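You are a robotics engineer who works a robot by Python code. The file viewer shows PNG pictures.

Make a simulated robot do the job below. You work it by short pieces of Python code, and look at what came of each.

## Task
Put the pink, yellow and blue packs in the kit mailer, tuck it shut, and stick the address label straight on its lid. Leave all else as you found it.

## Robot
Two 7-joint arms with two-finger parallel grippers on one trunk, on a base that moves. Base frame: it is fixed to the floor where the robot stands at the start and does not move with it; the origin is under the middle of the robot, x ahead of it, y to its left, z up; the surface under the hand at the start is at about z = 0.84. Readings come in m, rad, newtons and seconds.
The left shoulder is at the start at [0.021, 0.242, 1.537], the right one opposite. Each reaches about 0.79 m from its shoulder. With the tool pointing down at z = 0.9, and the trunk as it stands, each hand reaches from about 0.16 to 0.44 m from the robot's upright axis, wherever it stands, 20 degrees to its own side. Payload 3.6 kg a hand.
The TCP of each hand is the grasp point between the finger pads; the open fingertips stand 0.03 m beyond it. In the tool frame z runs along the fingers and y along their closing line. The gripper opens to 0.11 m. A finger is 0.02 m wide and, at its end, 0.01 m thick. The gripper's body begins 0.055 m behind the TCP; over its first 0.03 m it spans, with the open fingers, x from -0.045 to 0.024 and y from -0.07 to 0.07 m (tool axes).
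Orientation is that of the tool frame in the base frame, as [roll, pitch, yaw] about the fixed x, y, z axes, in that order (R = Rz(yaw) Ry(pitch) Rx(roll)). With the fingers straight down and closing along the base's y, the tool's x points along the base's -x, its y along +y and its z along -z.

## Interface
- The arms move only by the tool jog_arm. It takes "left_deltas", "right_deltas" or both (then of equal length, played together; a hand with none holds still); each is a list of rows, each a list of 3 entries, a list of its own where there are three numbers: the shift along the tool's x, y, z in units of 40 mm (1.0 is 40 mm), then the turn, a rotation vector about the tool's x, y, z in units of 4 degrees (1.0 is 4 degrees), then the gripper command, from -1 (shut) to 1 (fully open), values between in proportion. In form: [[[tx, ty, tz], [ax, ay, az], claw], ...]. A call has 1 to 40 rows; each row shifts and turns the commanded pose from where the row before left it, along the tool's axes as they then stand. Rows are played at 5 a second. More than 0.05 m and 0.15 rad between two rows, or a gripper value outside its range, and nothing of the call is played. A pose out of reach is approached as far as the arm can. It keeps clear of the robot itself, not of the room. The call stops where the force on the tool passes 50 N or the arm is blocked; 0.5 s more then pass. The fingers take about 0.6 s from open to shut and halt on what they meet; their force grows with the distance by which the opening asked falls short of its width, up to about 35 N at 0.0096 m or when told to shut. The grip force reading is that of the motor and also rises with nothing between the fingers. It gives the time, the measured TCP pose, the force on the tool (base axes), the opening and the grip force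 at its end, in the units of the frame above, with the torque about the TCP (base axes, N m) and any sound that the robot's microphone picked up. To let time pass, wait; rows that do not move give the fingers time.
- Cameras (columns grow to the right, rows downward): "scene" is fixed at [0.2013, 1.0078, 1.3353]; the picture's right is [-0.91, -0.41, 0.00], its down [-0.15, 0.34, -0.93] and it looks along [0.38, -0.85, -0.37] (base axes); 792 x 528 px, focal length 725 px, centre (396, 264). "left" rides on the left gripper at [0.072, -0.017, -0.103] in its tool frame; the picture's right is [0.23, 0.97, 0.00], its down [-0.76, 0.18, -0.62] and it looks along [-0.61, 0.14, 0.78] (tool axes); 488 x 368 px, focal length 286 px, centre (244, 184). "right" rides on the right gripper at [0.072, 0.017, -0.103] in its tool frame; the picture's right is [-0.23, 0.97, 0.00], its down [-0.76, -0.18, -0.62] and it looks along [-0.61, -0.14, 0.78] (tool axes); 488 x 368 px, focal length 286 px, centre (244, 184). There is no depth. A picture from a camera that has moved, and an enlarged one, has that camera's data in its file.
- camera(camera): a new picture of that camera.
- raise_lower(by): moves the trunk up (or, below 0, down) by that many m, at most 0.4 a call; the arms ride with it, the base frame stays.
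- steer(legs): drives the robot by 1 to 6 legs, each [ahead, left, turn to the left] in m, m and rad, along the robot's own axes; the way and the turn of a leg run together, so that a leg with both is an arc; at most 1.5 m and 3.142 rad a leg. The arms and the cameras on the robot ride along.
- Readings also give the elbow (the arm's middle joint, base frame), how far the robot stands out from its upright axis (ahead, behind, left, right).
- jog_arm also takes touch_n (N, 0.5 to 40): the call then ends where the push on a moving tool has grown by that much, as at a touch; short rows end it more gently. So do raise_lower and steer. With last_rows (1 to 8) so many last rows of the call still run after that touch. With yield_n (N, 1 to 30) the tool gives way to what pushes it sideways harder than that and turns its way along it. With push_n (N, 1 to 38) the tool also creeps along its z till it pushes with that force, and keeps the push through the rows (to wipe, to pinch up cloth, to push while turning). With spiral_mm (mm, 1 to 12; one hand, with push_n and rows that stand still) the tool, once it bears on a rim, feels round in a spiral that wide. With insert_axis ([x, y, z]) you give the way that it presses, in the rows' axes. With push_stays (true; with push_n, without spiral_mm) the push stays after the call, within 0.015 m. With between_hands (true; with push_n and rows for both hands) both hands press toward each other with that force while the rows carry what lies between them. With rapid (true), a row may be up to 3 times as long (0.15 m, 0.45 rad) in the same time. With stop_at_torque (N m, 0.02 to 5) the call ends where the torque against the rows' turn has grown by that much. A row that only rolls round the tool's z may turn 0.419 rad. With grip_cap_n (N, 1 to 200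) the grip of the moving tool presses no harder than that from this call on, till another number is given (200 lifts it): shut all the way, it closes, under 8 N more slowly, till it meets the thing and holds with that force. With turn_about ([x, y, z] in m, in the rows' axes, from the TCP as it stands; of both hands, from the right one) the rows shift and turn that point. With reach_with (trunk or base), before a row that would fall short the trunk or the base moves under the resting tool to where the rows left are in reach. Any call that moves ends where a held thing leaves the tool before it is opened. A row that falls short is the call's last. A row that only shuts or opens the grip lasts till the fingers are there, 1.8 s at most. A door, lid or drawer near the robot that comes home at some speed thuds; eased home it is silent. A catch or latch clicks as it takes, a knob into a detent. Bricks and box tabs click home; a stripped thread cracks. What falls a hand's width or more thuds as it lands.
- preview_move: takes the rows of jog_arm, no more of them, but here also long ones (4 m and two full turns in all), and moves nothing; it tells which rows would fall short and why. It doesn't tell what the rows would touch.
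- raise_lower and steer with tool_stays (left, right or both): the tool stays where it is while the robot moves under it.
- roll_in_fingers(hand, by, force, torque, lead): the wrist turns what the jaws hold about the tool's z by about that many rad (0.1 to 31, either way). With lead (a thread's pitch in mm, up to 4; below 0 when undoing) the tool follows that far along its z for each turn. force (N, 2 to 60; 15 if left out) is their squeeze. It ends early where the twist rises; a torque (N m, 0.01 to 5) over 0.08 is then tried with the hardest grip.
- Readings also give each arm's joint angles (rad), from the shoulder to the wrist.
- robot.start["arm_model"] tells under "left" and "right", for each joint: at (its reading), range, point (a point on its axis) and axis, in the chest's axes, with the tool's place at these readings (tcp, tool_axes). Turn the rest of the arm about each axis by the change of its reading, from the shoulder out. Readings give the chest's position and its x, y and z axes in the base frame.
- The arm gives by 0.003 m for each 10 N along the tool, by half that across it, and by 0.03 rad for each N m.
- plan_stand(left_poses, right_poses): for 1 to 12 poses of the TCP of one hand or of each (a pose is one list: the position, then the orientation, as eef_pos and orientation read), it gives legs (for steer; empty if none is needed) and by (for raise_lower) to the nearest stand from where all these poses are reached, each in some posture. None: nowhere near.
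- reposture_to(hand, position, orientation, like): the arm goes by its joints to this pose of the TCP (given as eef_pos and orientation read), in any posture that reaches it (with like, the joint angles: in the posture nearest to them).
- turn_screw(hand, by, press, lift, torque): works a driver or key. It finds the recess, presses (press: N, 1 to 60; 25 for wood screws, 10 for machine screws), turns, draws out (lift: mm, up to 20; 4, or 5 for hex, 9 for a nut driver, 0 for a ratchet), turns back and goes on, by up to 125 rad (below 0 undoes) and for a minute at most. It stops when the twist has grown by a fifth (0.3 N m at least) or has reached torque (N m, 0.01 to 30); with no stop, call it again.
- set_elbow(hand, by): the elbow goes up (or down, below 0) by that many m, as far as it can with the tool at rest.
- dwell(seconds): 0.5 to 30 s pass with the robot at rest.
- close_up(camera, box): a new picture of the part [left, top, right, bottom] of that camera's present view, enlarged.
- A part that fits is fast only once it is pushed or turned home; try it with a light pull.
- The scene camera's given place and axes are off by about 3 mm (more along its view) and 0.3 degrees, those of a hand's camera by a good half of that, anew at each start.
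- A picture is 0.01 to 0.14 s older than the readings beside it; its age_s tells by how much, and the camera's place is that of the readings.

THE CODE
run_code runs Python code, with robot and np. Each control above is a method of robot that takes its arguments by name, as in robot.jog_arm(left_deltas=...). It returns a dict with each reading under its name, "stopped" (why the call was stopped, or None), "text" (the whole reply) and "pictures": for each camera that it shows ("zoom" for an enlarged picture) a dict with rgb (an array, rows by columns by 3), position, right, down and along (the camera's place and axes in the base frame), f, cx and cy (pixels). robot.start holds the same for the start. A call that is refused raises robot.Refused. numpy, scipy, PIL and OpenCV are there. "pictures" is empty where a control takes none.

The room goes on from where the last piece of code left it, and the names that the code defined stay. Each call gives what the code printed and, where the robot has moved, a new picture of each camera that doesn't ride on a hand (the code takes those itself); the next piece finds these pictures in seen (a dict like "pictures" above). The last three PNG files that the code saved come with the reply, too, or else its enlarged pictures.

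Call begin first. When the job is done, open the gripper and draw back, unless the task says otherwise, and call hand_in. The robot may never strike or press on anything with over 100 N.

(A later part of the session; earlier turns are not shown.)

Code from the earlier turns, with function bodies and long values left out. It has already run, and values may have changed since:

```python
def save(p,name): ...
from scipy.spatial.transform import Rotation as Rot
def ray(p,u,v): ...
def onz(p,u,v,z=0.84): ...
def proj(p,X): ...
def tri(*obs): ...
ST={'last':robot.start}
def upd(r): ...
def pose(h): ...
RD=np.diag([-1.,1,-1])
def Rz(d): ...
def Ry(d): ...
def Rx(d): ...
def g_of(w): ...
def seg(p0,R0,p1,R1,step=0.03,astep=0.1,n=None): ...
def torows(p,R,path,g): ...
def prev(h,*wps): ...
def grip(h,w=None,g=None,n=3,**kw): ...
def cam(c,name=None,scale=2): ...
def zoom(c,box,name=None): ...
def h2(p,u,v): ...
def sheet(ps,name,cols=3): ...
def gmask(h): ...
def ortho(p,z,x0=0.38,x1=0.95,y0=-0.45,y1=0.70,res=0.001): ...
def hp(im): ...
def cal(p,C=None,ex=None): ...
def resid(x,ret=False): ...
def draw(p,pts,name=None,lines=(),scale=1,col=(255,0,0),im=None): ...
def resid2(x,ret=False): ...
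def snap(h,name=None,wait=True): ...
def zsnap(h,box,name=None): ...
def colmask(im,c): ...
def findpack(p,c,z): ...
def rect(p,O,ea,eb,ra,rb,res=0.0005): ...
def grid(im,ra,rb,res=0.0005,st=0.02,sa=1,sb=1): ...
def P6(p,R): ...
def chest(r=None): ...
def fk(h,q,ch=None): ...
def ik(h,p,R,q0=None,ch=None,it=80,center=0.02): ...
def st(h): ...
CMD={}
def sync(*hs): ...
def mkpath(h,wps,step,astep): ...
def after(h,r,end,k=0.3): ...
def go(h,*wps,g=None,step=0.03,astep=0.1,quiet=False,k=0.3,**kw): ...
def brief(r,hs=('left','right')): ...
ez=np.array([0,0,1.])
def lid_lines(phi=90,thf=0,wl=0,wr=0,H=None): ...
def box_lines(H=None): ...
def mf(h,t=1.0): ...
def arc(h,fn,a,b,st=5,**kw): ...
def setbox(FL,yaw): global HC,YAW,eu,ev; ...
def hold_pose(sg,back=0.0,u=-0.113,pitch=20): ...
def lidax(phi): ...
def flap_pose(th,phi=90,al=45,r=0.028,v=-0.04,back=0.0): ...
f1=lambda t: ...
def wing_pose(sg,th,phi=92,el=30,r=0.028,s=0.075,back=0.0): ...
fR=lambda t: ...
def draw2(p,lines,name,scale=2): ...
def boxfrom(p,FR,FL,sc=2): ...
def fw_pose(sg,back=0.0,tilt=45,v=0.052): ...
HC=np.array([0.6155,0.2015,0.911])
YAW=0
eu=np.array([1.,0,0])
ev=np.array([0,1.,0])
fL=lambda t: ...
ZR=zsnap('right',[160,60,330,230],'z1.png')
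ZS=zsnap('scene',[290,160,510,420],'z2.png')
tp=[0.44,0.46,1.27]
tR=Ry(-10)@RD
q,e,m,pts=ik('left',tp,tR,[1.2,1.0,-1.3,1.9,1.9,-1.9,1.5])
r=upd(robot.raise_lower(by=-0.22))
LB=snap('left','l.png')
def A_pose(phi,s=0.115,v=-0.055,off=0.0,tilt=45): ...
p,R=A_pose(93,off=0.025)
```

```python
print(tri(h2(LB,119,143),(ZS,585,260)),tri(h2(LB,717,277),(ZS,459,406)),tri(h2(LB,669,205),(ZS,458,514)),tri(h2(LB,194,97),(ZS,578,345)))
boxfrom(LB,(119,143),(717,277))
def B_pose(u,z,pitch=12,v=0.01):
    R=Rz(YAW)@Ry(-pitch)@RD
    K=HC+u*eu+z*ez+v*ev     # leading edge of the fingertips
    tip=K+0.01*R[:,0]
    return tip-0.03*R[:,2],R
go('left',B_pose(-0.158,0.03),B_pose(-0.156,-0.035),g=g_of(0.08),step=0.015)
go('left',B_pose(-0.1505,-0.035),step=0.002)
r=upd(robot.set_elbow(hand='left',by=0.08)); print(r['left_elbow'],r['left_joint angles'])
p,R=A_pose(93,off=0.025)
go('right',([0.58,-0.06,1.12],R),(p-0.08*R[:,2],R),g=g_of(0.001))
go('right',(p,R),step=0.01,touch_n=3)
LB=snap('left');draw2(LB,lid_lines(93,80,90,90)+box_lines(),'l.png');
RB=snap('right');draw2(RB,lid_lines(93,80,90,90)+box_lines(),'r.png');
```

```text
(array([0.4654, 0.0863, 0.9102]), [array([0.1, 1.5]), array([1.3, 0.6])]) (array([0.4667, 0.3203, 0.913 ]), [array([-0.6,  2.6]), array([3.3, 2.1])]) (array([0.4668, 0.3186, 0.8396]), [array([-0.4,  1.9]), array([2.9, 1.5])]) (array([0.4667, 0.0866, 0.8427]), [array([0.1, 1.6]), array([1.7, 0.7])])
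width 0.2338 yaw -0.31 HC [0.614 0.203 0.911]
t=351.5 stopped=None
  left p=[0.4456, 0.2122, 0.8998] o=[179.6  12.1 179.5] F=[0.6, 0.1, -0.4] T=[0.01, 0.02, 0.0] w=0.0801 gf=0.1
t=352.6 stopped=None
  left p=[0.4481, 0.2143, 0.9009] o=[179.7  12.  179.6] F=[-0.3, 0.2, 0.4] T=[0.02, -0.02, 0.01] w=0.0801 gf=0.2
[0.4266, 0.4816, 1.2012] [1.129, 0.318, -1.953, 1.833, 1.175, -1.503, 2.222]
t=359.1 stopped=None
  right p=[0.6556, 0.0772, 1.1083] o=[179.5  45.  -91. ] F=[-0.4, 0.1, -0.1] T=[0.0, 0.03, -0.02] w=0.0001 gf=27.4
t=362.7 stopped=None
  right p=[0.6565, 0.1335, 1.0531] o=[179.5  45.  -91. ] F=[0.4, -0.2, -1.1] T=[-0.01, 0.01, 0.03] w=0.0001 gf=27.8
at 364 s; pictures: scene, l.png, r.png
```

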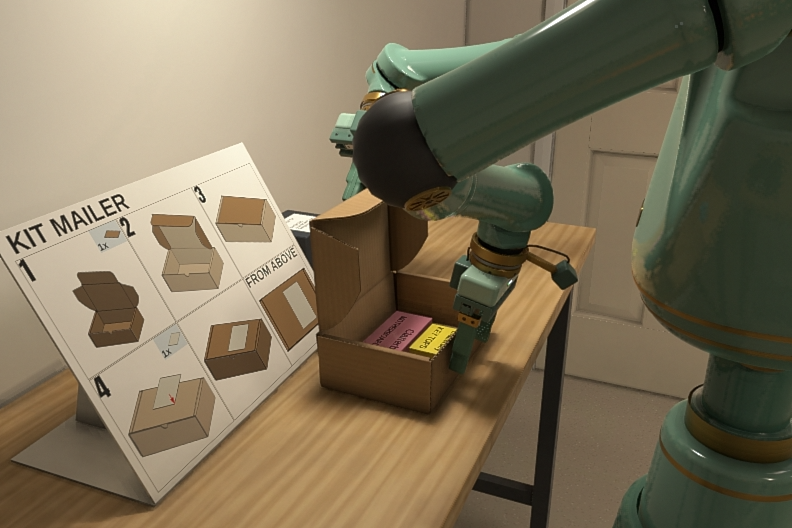

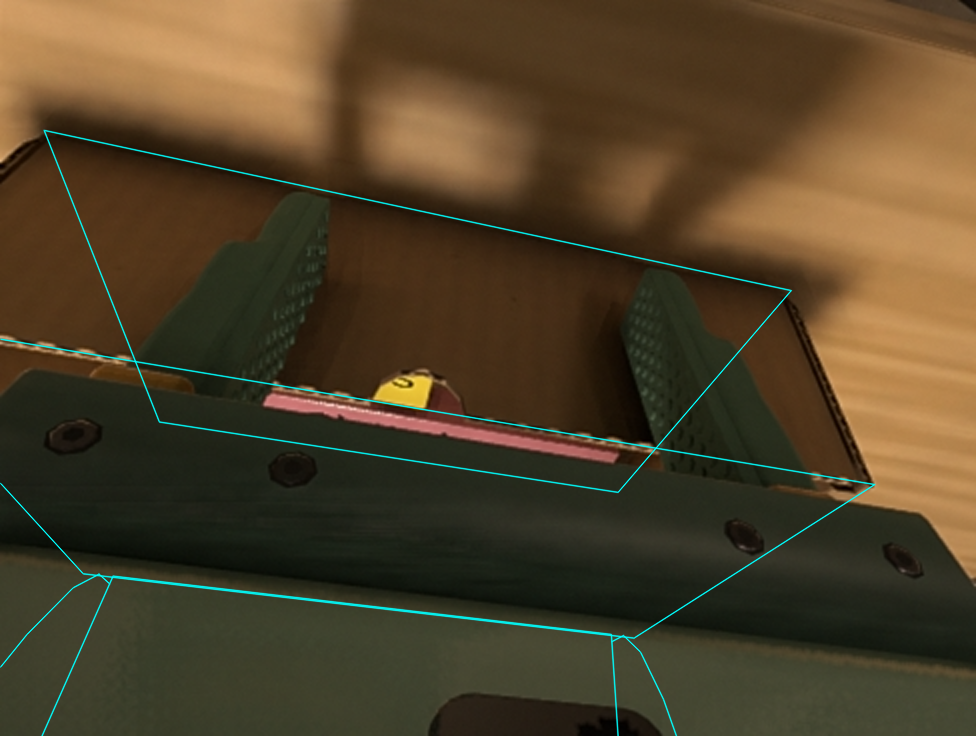

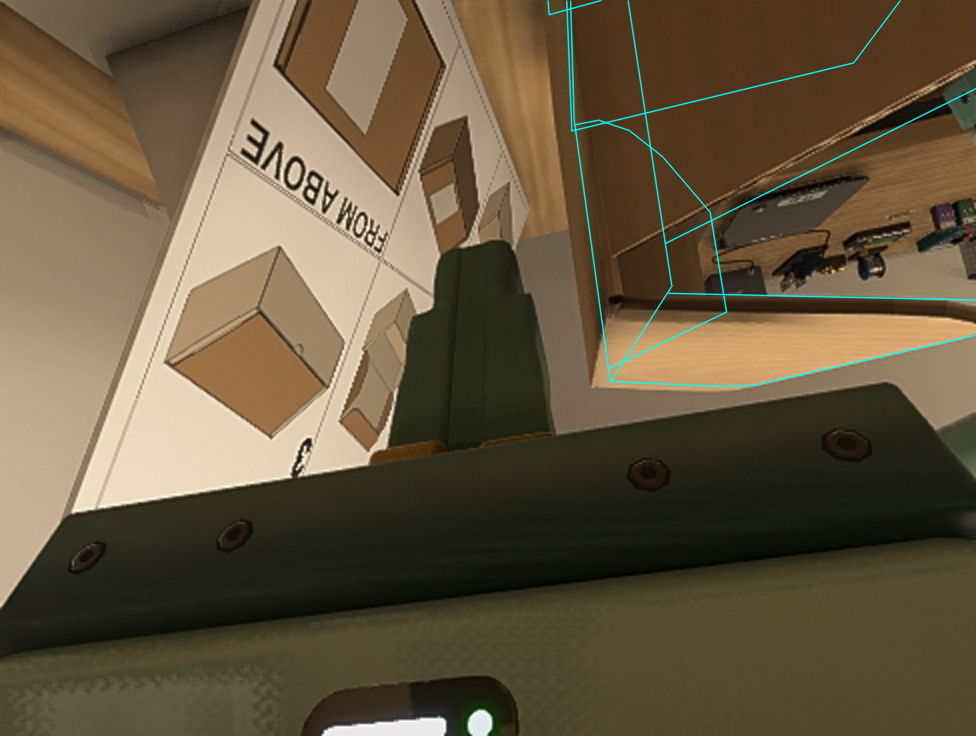

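```python
go('left',B_pose(-0.16,-0.035),step=0.005,quiet=True)
r=upd(robot.steer(legs=[[-0.05,0,0]],tool_stays='both')); sync(); brief(r); print(r['robot x, y, heading'])
go('left',B_pose(-0.16,-0.035,35),step=0.005)
go('left',B_pose(-0.1505,-0.035,35),step=0.002)
print(ST['last']['left_elbow'])
prev('right',*[A_pose(t) for t in (93,70,50,30,15,0)])
```

```text
t=366.4 stopped=None
  left p=[0.4384, 0.2127, 0.9034] o=[180.   11.7 179.5] F=[-0.1, 0.7, -0.2] T=[0.0, 0.03, -0.01] w=0.0801 gf=0.0
  right p=[0.6561, 0.1331, 1.053] o=[179.5  45.  -91. ] F=[0.1, -0.3, -0.2] T=[0.02, -0.05, 0.05] w=0.0001 gf=27.6
[0.0725, 0.1652, -0.009]
t=367.7 stopped=None
  left p=[0.4295, 0.2137, 0.8968] o=[-179.8   34.8  179.7] F=[-0.2, 0.6, 0.3] T=[-0.03, 0.03, -0.01] w=0.0801 gf=0.0
t=369.0 stopped=None
  left p=[0.4389, 0.2138, 0.8934] o=[179.9  35.2 179.5] F=[-0.3, -0.6, 0.4] T=[-0.03, 0.0, 0.0] w=0.0801 gf=0.0
[0.3641, 0.4728, 1.1759]
every row is in reach
at 369 s; pictures: scene
```

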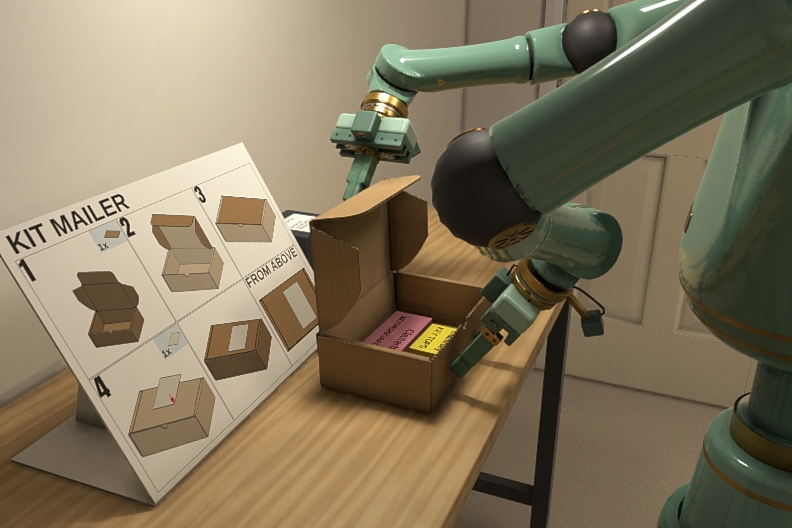

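```python
go('right',A_pose(93,off=0.005),step=0.005,quiet=True)
arc('right',A_pose,93,70,st=3,touch_n=5); r=mf('right'); print(r['left_mean force'])
arc('right',A_pose,70,55,st=3,touch_n=5); r=mf('right'); print(r['left_mean force'])
ZS=zsnap('scene',[290,160,540,420],'z2.png'); draw2(ZS,lid_lines(55,80,90,90)+box_lines(),'z3.png',1)
RB=snap('right');draw2(RB,lid_lines(55,80,90,90)+box_lines(),'r.png');
```

```text
t=372.8 stopped=None
  right p=[0.586, 0.1343, 1.0503] o=[-179.7   45.3  -90. ] F=[1.9, 0.4, 1.0] T=[0.03, -0.06, 0.02] w=0.0001 gf=27.1
  meanF [1.74, 0.5, 0.83] T [0.01, -0.06, 0.0] w 0.0001 27.5
[-1.25, 0.06, 0.03]
t=375.4 stopped=None
  right p=[0.5573, 0.1313, 1.0377] o=[-179.7   45.1  -90. ] F=[3.4, -0.3, 1.7] T=[-0.01, -0.03, 0.0] w=0.0001 gf=27.5
  meanF [1.71, -0.42, 0.98] T [0.03, -0.01, 0.02] w 0.0001 27.5
[-1.41, 0.04, 0.15]
at 377 s; pictures: scene, z2.png, z3.png, r.png
```

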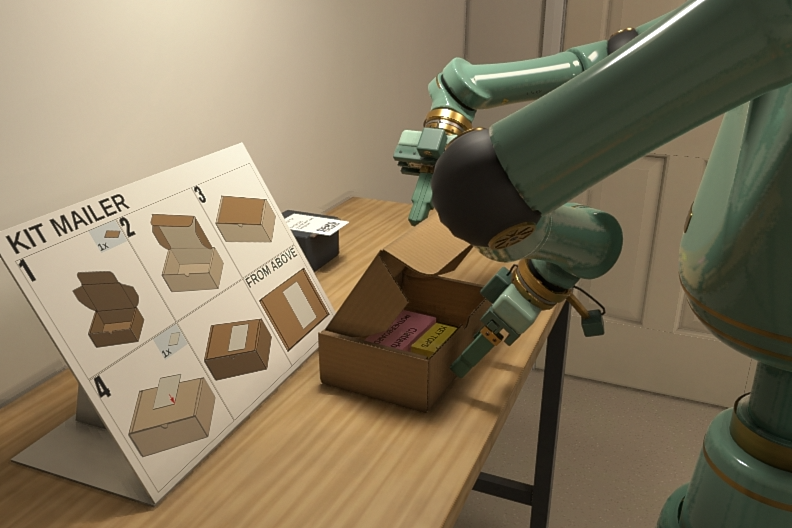

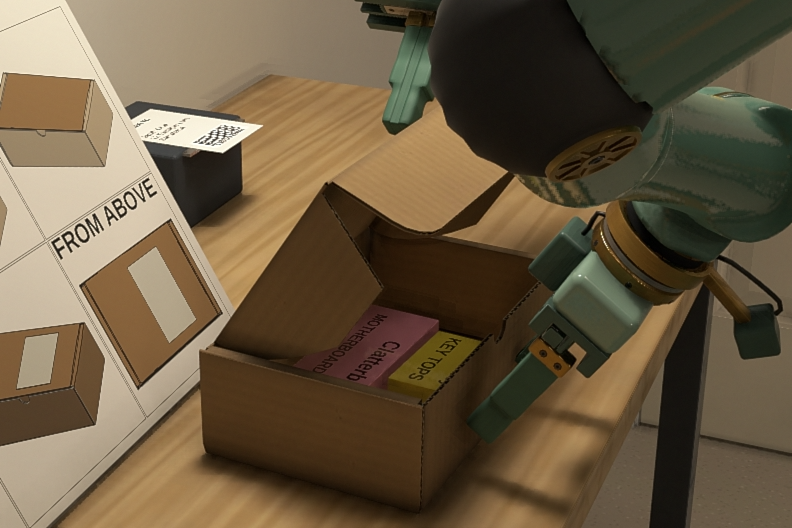

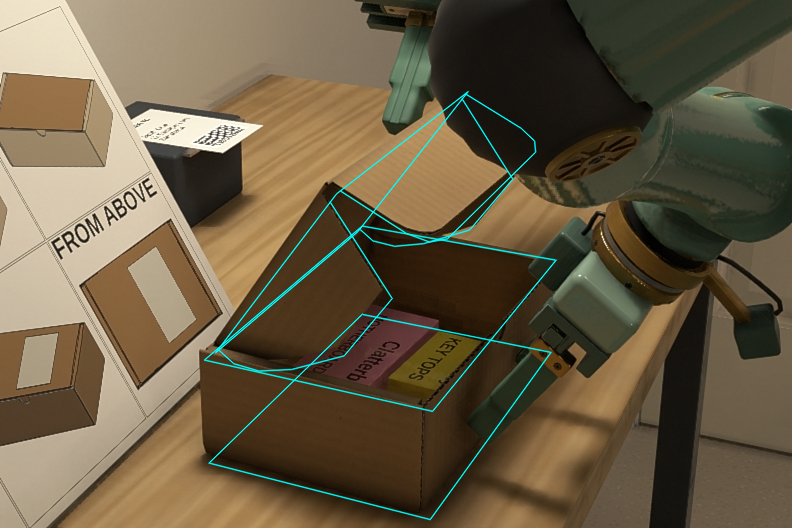

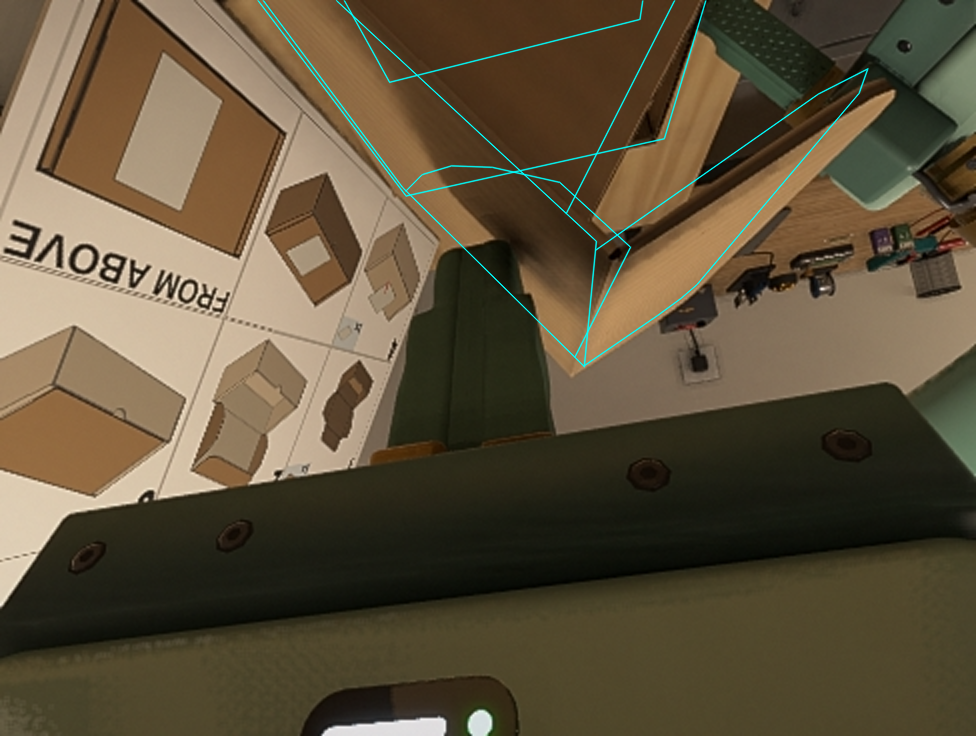

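```python
arc('right',A_pose,55,35,st=3,touch_n=5); r=mf('right'); print(r['left_mean force'])
ZS=zsnap('scene',[300,230,530,420],'z2.png')
LB=snap('left','l.png')
RB=snap('right');draw2(RB,lid_lines(35,80,90,90)+box_lines(),'r.png');
```

```text
t=378.9 stopped=None
  right p=[0.5286, 0.1339, 1.0091] o=[-180.    45.3  -90. ] F=[1.0, 0.0, 2.1] T=[0.0, -0.02, -0.02] w=0.0001 gf=27.1
  meanF [0.41, -0.57, 2.31] T [0.03, 0.05, 0.0] w 0.0001 27.1
[-1.01, 0.11, 0.11]
at 381 s; pictures: scene, z2.png, l.png, r.png
```

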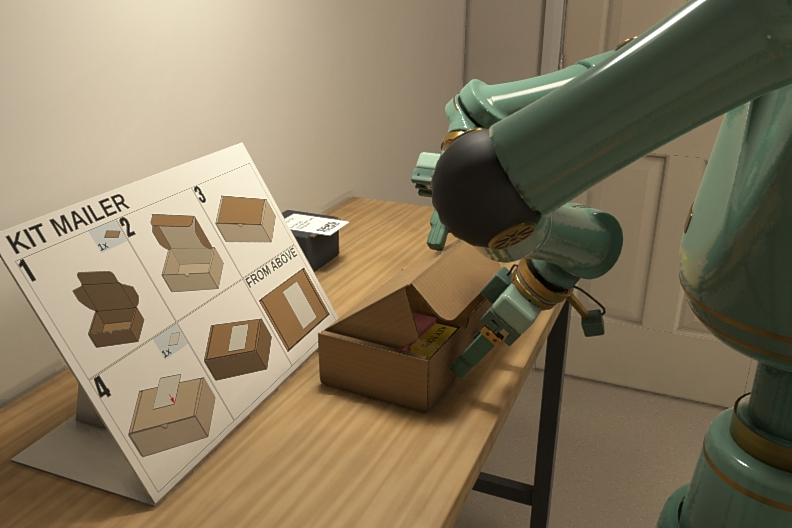

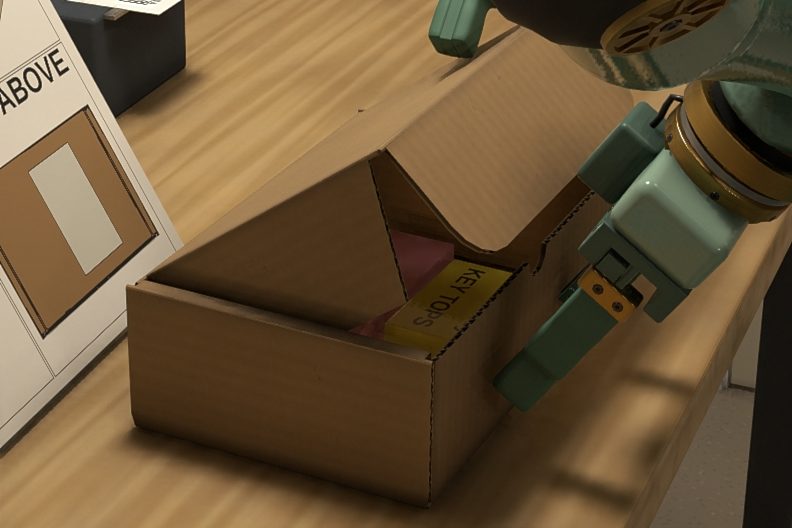

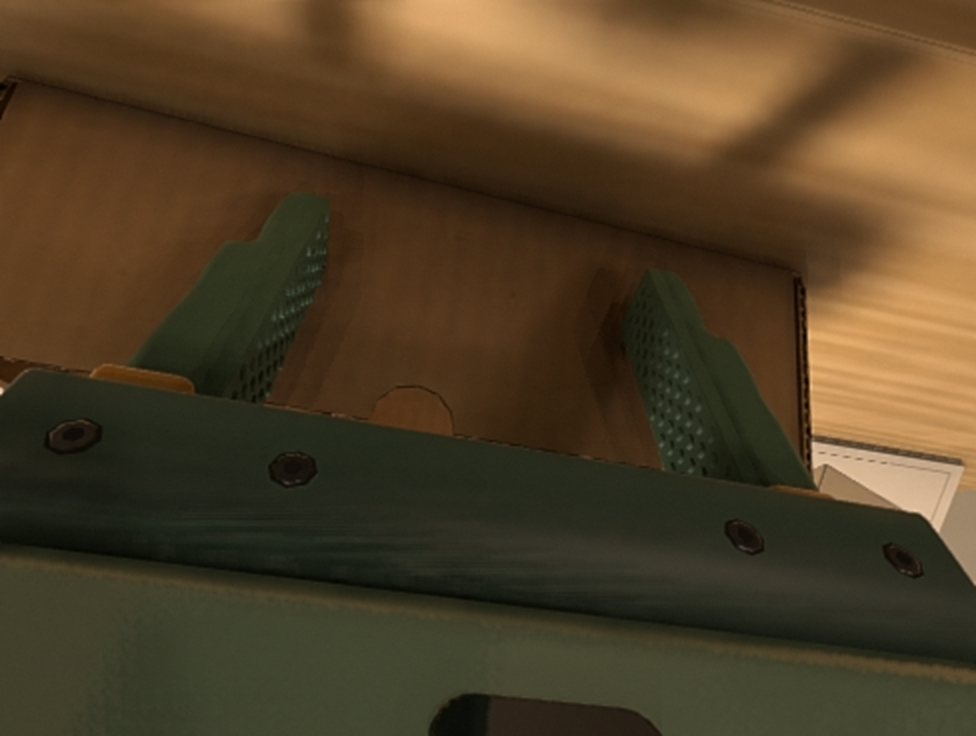

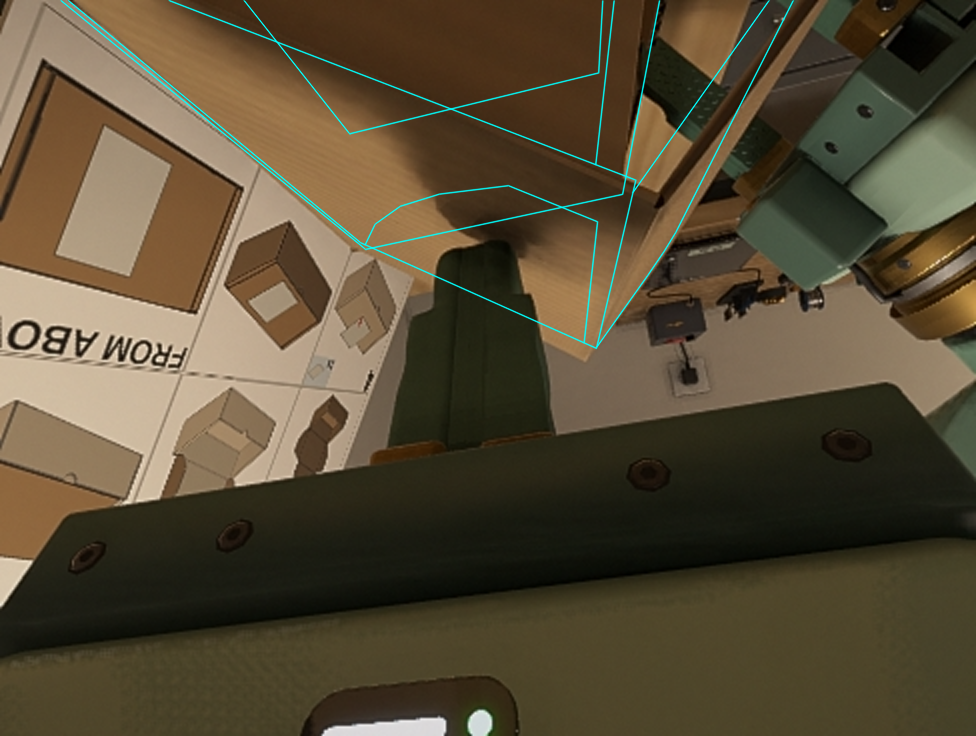

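```python
go('left',B_pose(-0.195,-0.03,35),B_pose(-0.195,0.045,25),step=0.008)
LB=snap('left','l.png')
ZS=zsnap('scene',[300,230,530,420],'z2.png'); r=mf('right')
```

```text
t=384.4 stopped=None
  left p=[0.3979, 0.2155, 0.977] o=[-179.9   25.4  179.7] F=[-0.2, -0.1, 1.1] T=[0.03, -0.01, -0.03] w=0.0801 gf=0.0
  meanF [0.25, -0.5, 1.52] T [-0.01, 0.01, 0.02] w 0.0001 27.8
at 386 s; pictures: scene, l.png, z2.png
```

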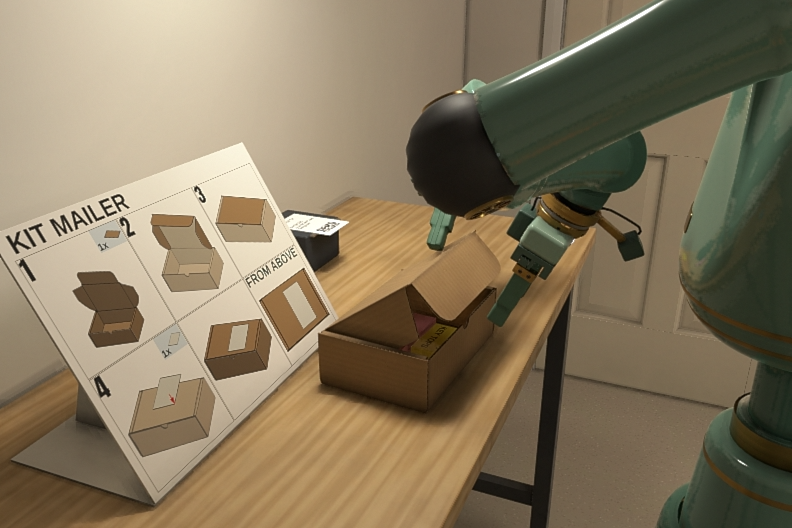

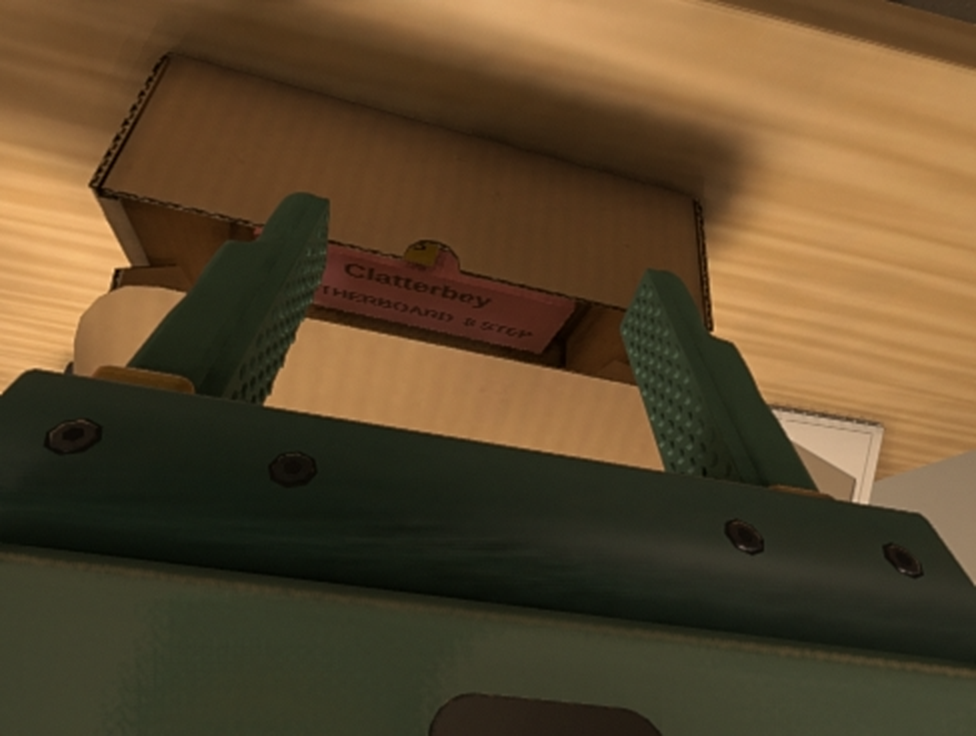

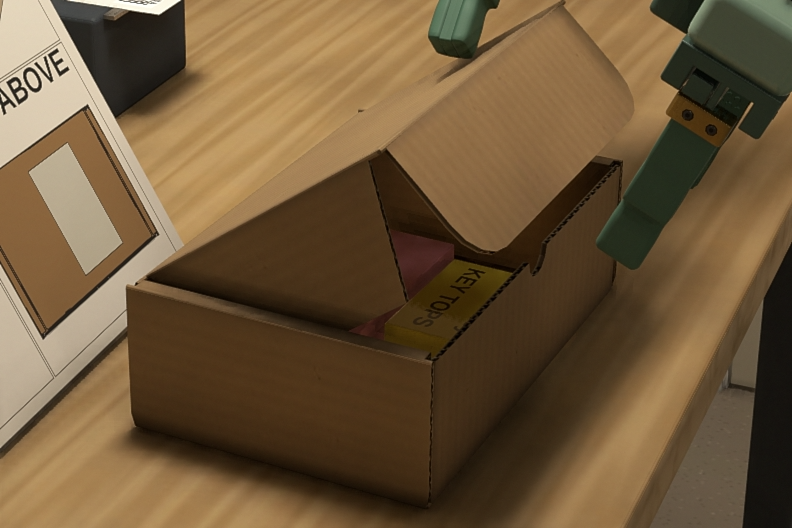

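```python
print(tri(h2(LB,89,186),(ZS,622,162)),tri(h2(LB,713,329),(ZS,432,360)))
boxfrom(LB,(89,186),(713,329))
ZL=zsnap('left',[20,70,140,190],'z1.png')
draw2(ZS,lid_lines(37,80,90,90)+box_lines(),'z3.png',1);draw2(LB,lid_lines(37,80,90,90)+box_lines(),'l.png');
```

```text
(array([0.4624, 0.0831, 0.9096]), [array([ 0.1, -0.1]), array([-0.1, -0.2])]) (array([0.472 , 0.3195, 0.9118]), [array([-0.8,  1.6]), array([1.8, 3. ])])
width 0.2355 yaw -2.42 HC [0.615  0.1956 0.911 ]
at 386 s; pictures: z1.png, z3.png, l.png
```

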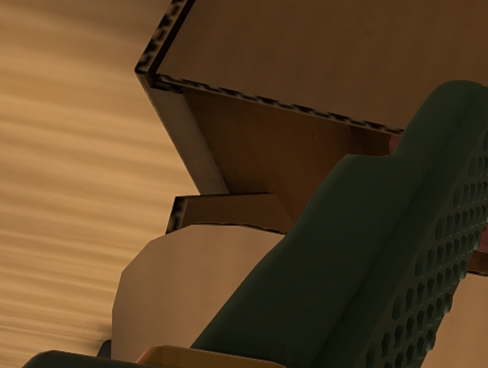

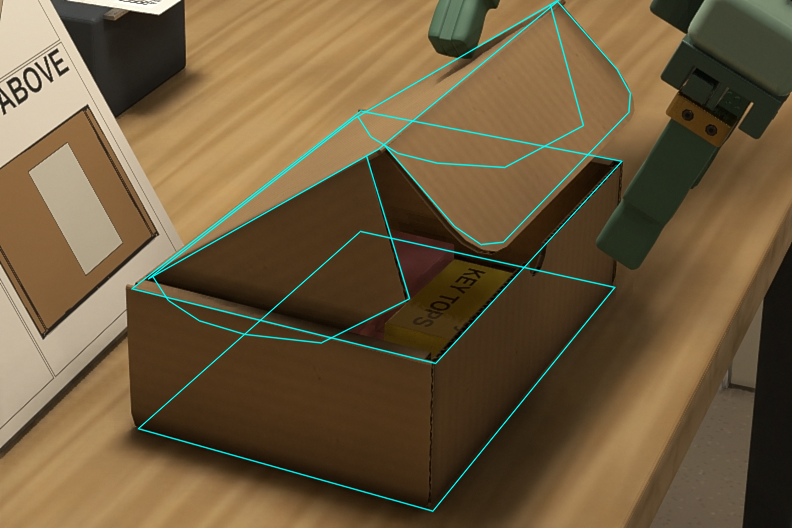

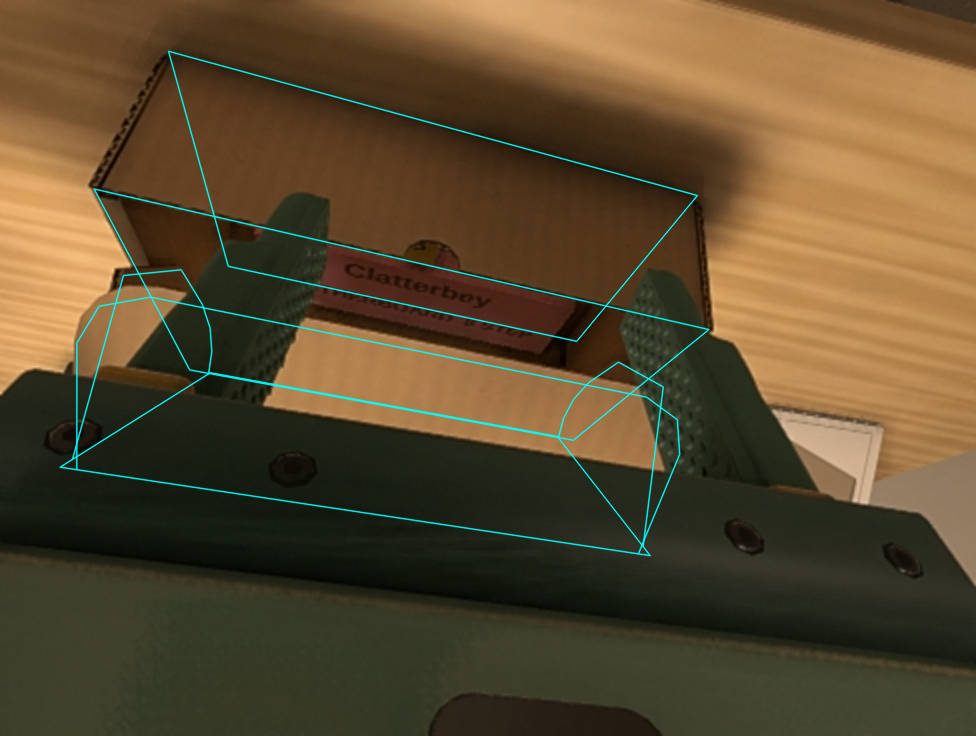

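```python
pA0,RA0=CMD['right']
def A_rel(phi,p0=pA0,phi0=36.5):
    K0=p0+0.03*RA0[:,2]+0.01*RA0[:,0]-0.009*eu
    Q=Rot.from_rotvec(ev*np.radians(phi-phi0)).as_matrix()
    return p0+(HC+Q@(K0-HC)-K0),RA0
print(A_rel(31)[0],A_rel(0)[0])
arc('right',A_rel,36.5,31,st=2,touch_n=5); mf('right')
go('left',B_pose(-0.18,0.024,30,v=0.0),step=0.006,quiet=True)
go('left',B_pose(-0.137,0.022,30,v=0.0),step=0.003,touch_n=7); r=mf('left'); print(r['right_mean force'])
LB=snap('left'); draw2(LB,lid_lines(31,112,90,90)+box_lines(),'l.png');
ZS=zsnap('scene',[350,250,520,420],'z2.png'); draw2(ZS,lid_lines(31,112,90,90)+box_lines(),'z3.png',1);
```

```text
[0.5235 0.1346 0.9987] [0.5069 0.1353 0.9395]
t=386.9 stopped=None
  right p=[0.5237, 0.1331, 0.9988] o=[-179.9   45.3  -90. ] F=[0.8, 1.9, 1.5] T=[0.06, 0.05, -0.04] w=0.0001 gf=27.3
  meanF [-0.24, 0.86, 1.21] T [0.07, 0.02, -0.01] w 0.0001 27.8
t=392.6 stopped=stopped in row 14 (left hand): the force on the tool changed by as much as was asked; the commanded pose now lies on the row's line, as far along as the tool got
  left p=[0.4421, 0.2043, 0.954] o=[179.7  29.7 177.2] F=[-1.5, 0.1, -2.2] T=[0.07, 0.11, -0.1] w=0.0802 gf=0.2
  | stopped in row 14 (left hand): the force on the tool changed by as much as was asked; the commanded pose now lies on the row's line, as far along as the tool got
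  meanF [-2.28, 0.87, -1.94] T [0.09, 0.09, -0.14] w 0.0799 0.1
[1.43, -0.15, 3.82]
at 394 s; pictures: scene, l.png, z2.png, z3.png
```

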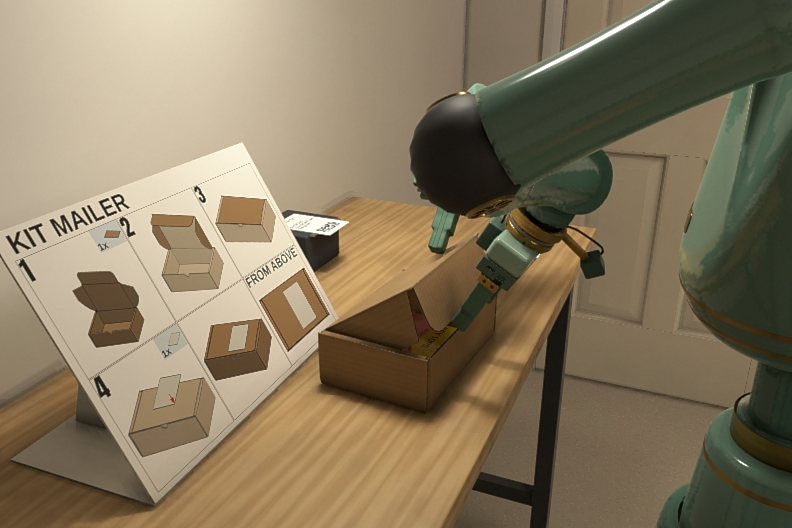

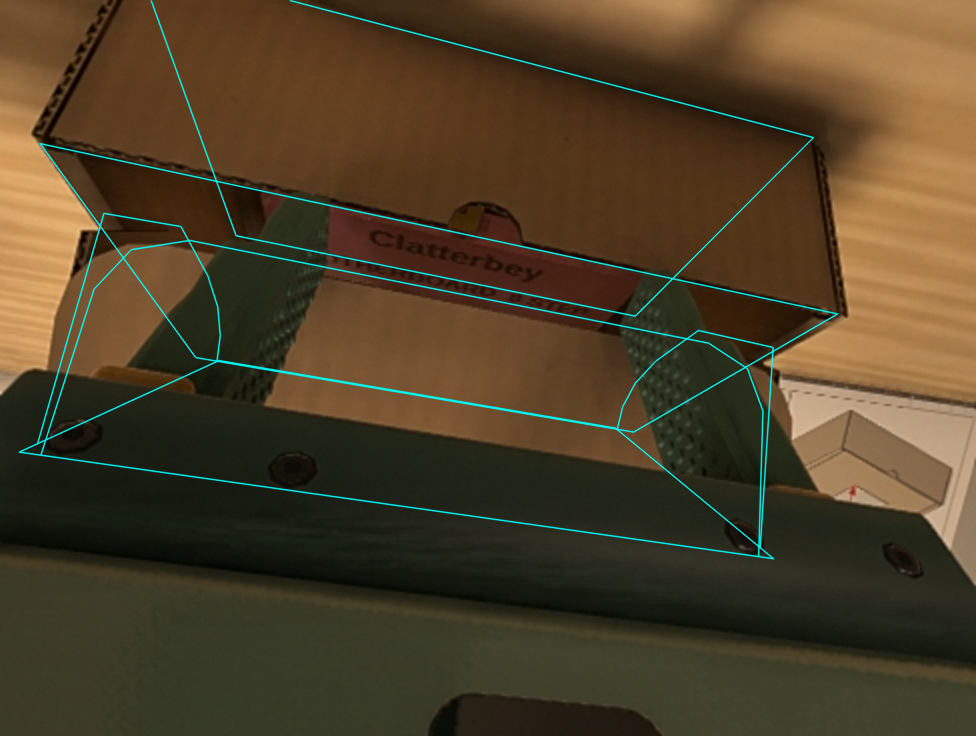

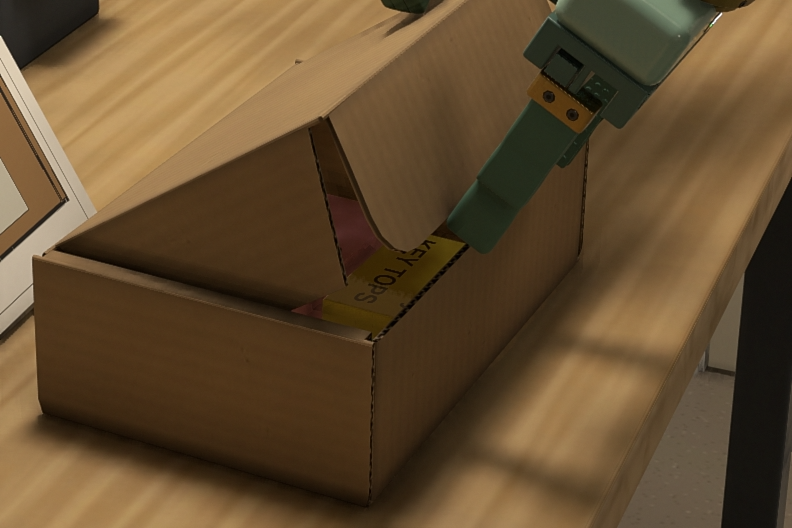

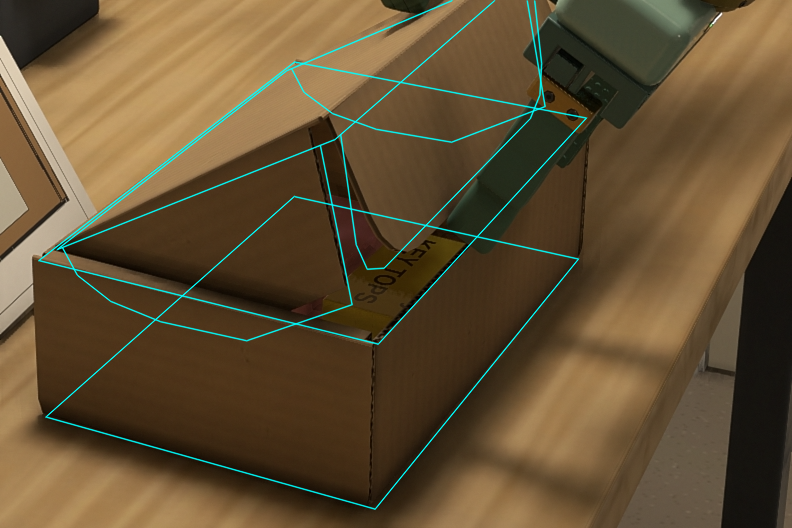

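```python
go('left',B_pose(-0.182,0.026,30,v=0.0),step=0.005); mf('right')
arc('right',A_rel,31,28,st=1.5,touch_n=5); mf('right')
LB=snap('left','l0.png'); ZS=zsnap('scene',[350,250,520,420],'z2.png')
draw2(ZS,lid_lines(31,82,90,90)+box_lines(),'z3.png',1);draw2(LB,lid_lines(31,82,90,90)+box_lines(),'l.png');
```

```text
t=396.0 stopped=None
  left p=[0.4108, 0.203, 0.9594] o=[-179.5   30.4  178.1] F=[-0.3, 0.6, 0.6] T=[0.02, 0.03, -0.03] w=0.0801 gf=0.1
  meanF [0.16, -0.11, 0.83] T [0.0, 0.0, -0.02] w 0.0001 27.4
t=397.8 stopped=None
  right p=[0.5239, 0.1321, 0.9975] o=[-179.5   45.6  -90. ] F=[-0.6, -0.2, 1.9] T=[0.05, -0.02, 0.01] w=0.0001 gf=27.3
  meanF [0.26, 0.22, 1.67] T [0.01, -0.04, 0.01] w 0.0001 27.4
at 399 s; pictures: scene, z2.png, z3.png, l.png
```

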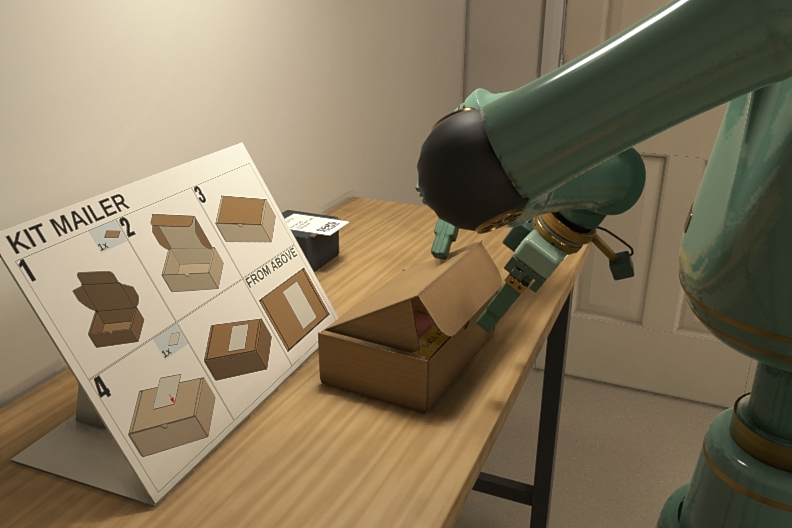

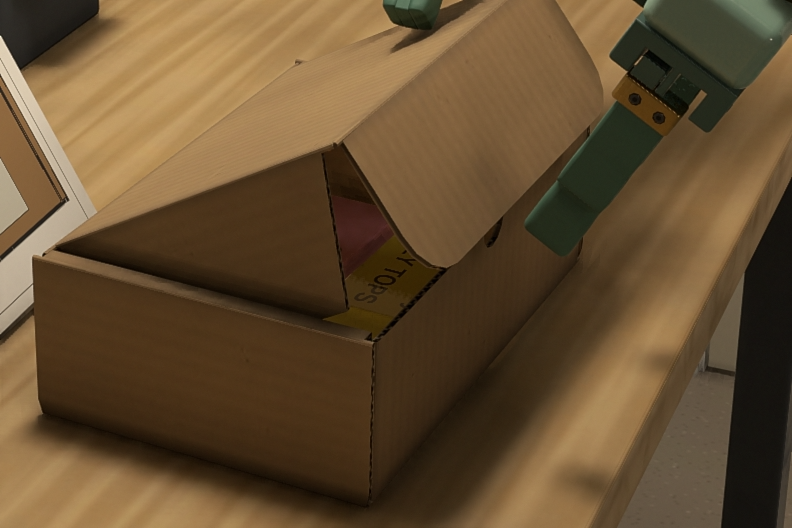

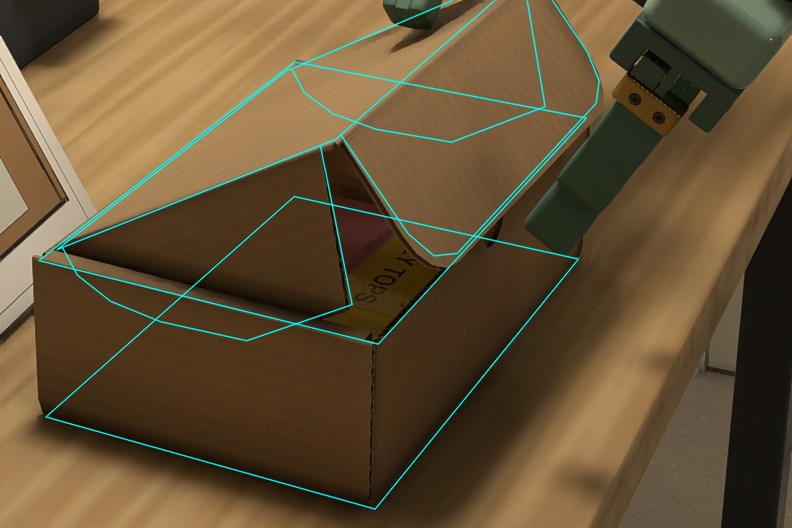

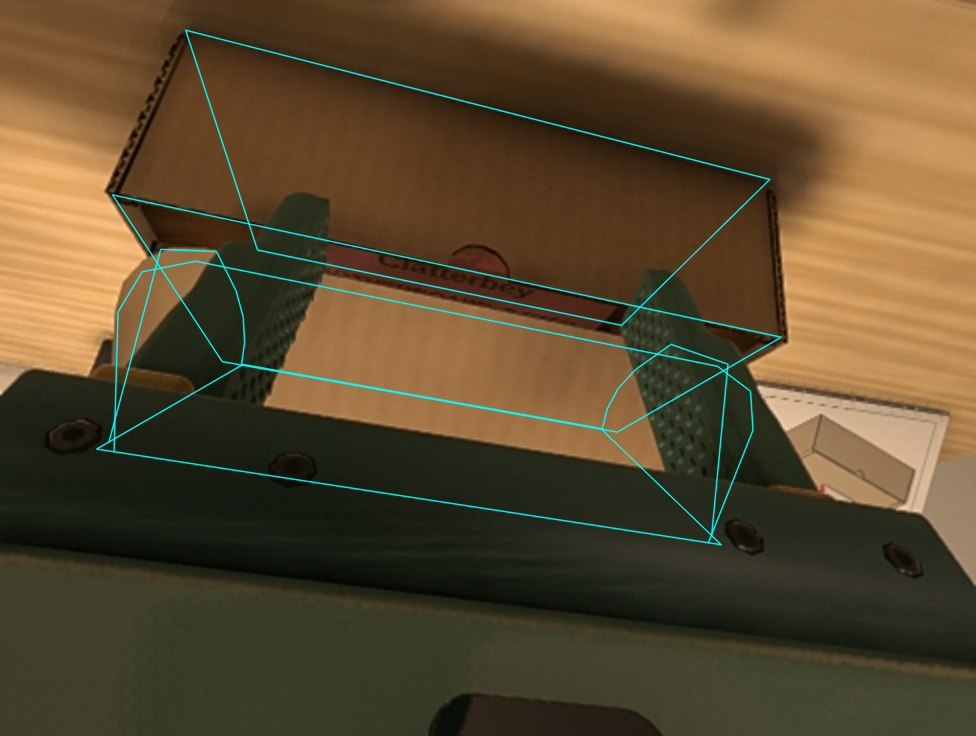

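```python
sync('right')
def Bflap(t,phi=30.3,r=0.05):
    f=np.radians(phi); t=np.radians(t)
    return B_pose(-0.145*np.cos(f)-0.0025-r*np.sin(t),0.145*np.sin(f)-r*np.cos(t),30,v=0.0)
go('left',B_pose(-0.17,0.036,30,v=0.0),step=0.005,quiet=True)
r=go('left',*[Bflap(t) for t in np.arange(38,6,-3)],touch_n=8,k=0,quiet=True); brief(r); r=mf('left'); print(r['right_mean force'],r['right_eef_pos'],r['chest position'])
LB=snap('left'); draw2(LB,lid_lines(30.3,112,90,90)+box_lines(),'l.png');
ZS=zsnap('scene',[350,250,520,420],'z2.png'); draw2(ZS,lid_lines(30.3,112,90,90)+box_lines(),'z3.png',1);
```

```text
t=403.3 stopped=None
  left p=[0.4556, 0.2014, 0.957] o=[180.   30.  177.7] F=[-2.2, -0.1, -0.1] T=[-0.03, 0.04, -0.06] w=0.0801 gf=0.2
  right p=[0.5241, 0.132, 0.9974] o=[-179.4   45.6  -90. ] F=[0.1, 0.1, 1.0] T=[0.03, -0.03, 0.01] w=0.0001 gf=27.4
  meanF [-2.16, 0.02, 0.21] T [-0.03, 0.06, -0.08] w 0.0801 0.1
[1.24, 0.13, 0.57] [0.524, 0.132, 0.9974] [0.0878, 0.1698, 1.3528]
at 405 s; pictures: scene, l.png, z2.png, z3.png
```

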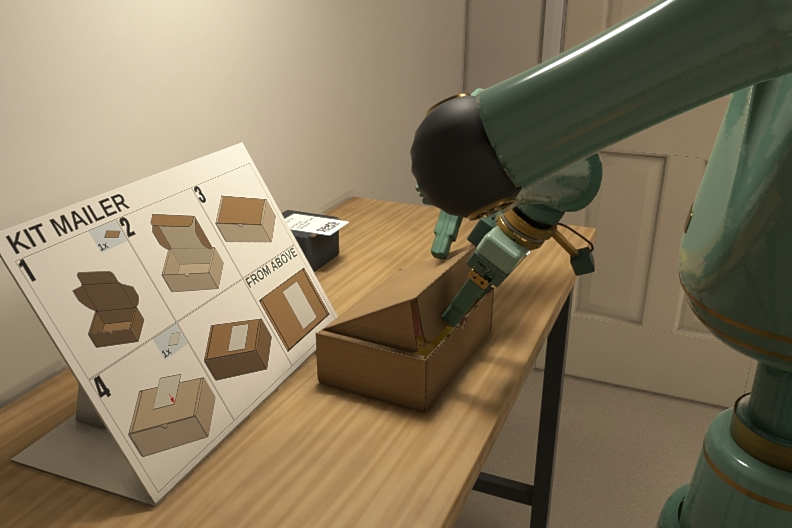

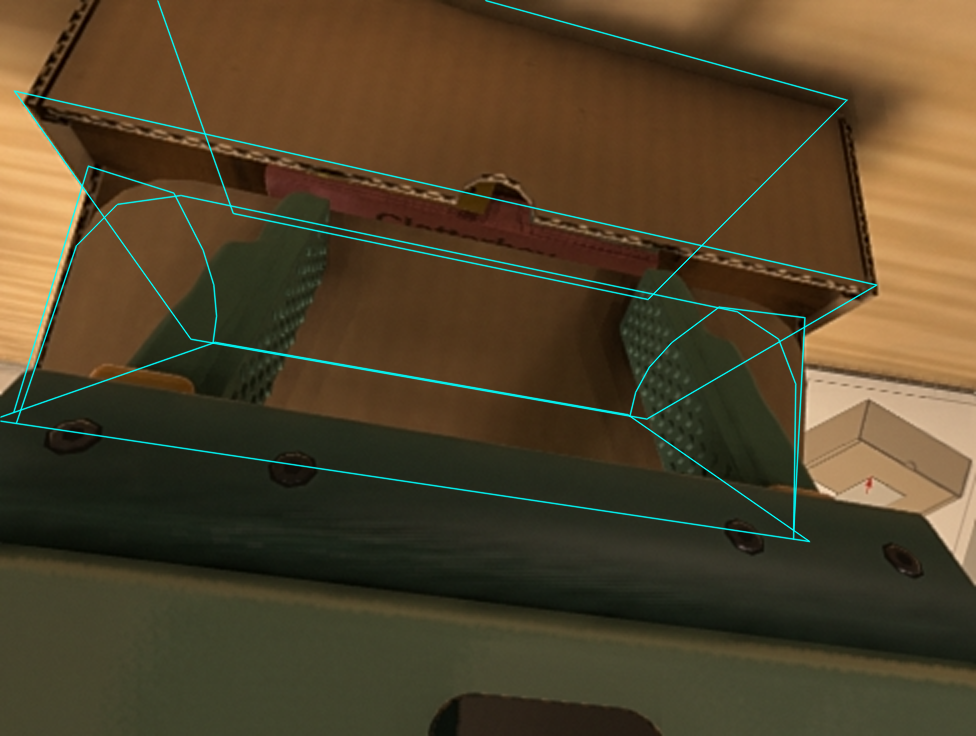

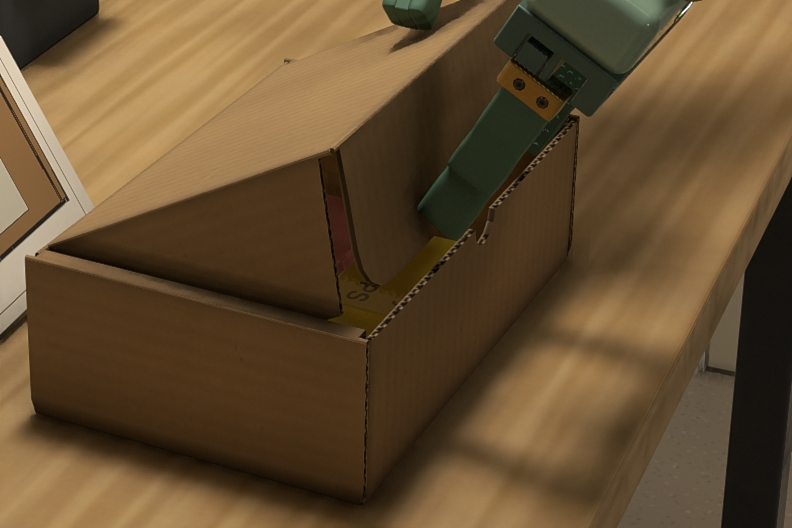

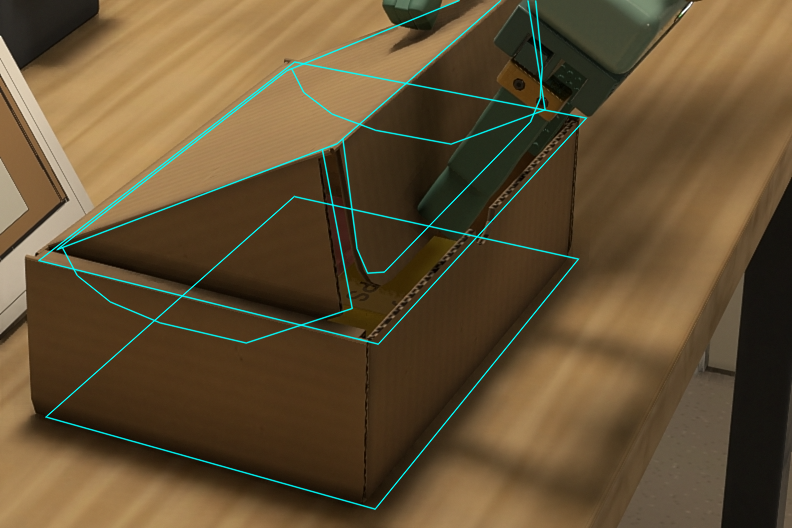

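```python
def line_uz(*obs):
    A=[];b=[]
    for p,u,v in obs:
        o,d=ray(p,u,v); n=np.cross(d,ev); n/=np.linalg.norm(n); A.append([n@eu,n@ez]); b.append(n@(o-HC))
    return np.linalg.lstsq(np.array(A),np.array(b),rcond=None)[0]
ZT=zsnap('scene',[405,310,475,375],'z1.png'); ZL=zsnap('left',[150,60,350,180],'z2.png')
print('tip',line_uz(h2(LB,470,238),(ZS,412,263)),'rim mid',line_uz(h2(LB,400,188),(ZS,420,283)))
```

```text
tip [-0.1391  0.0072] rim mid [-0.142  -0.0018]
at 405 s; pictures: z1.png, z2.png
```

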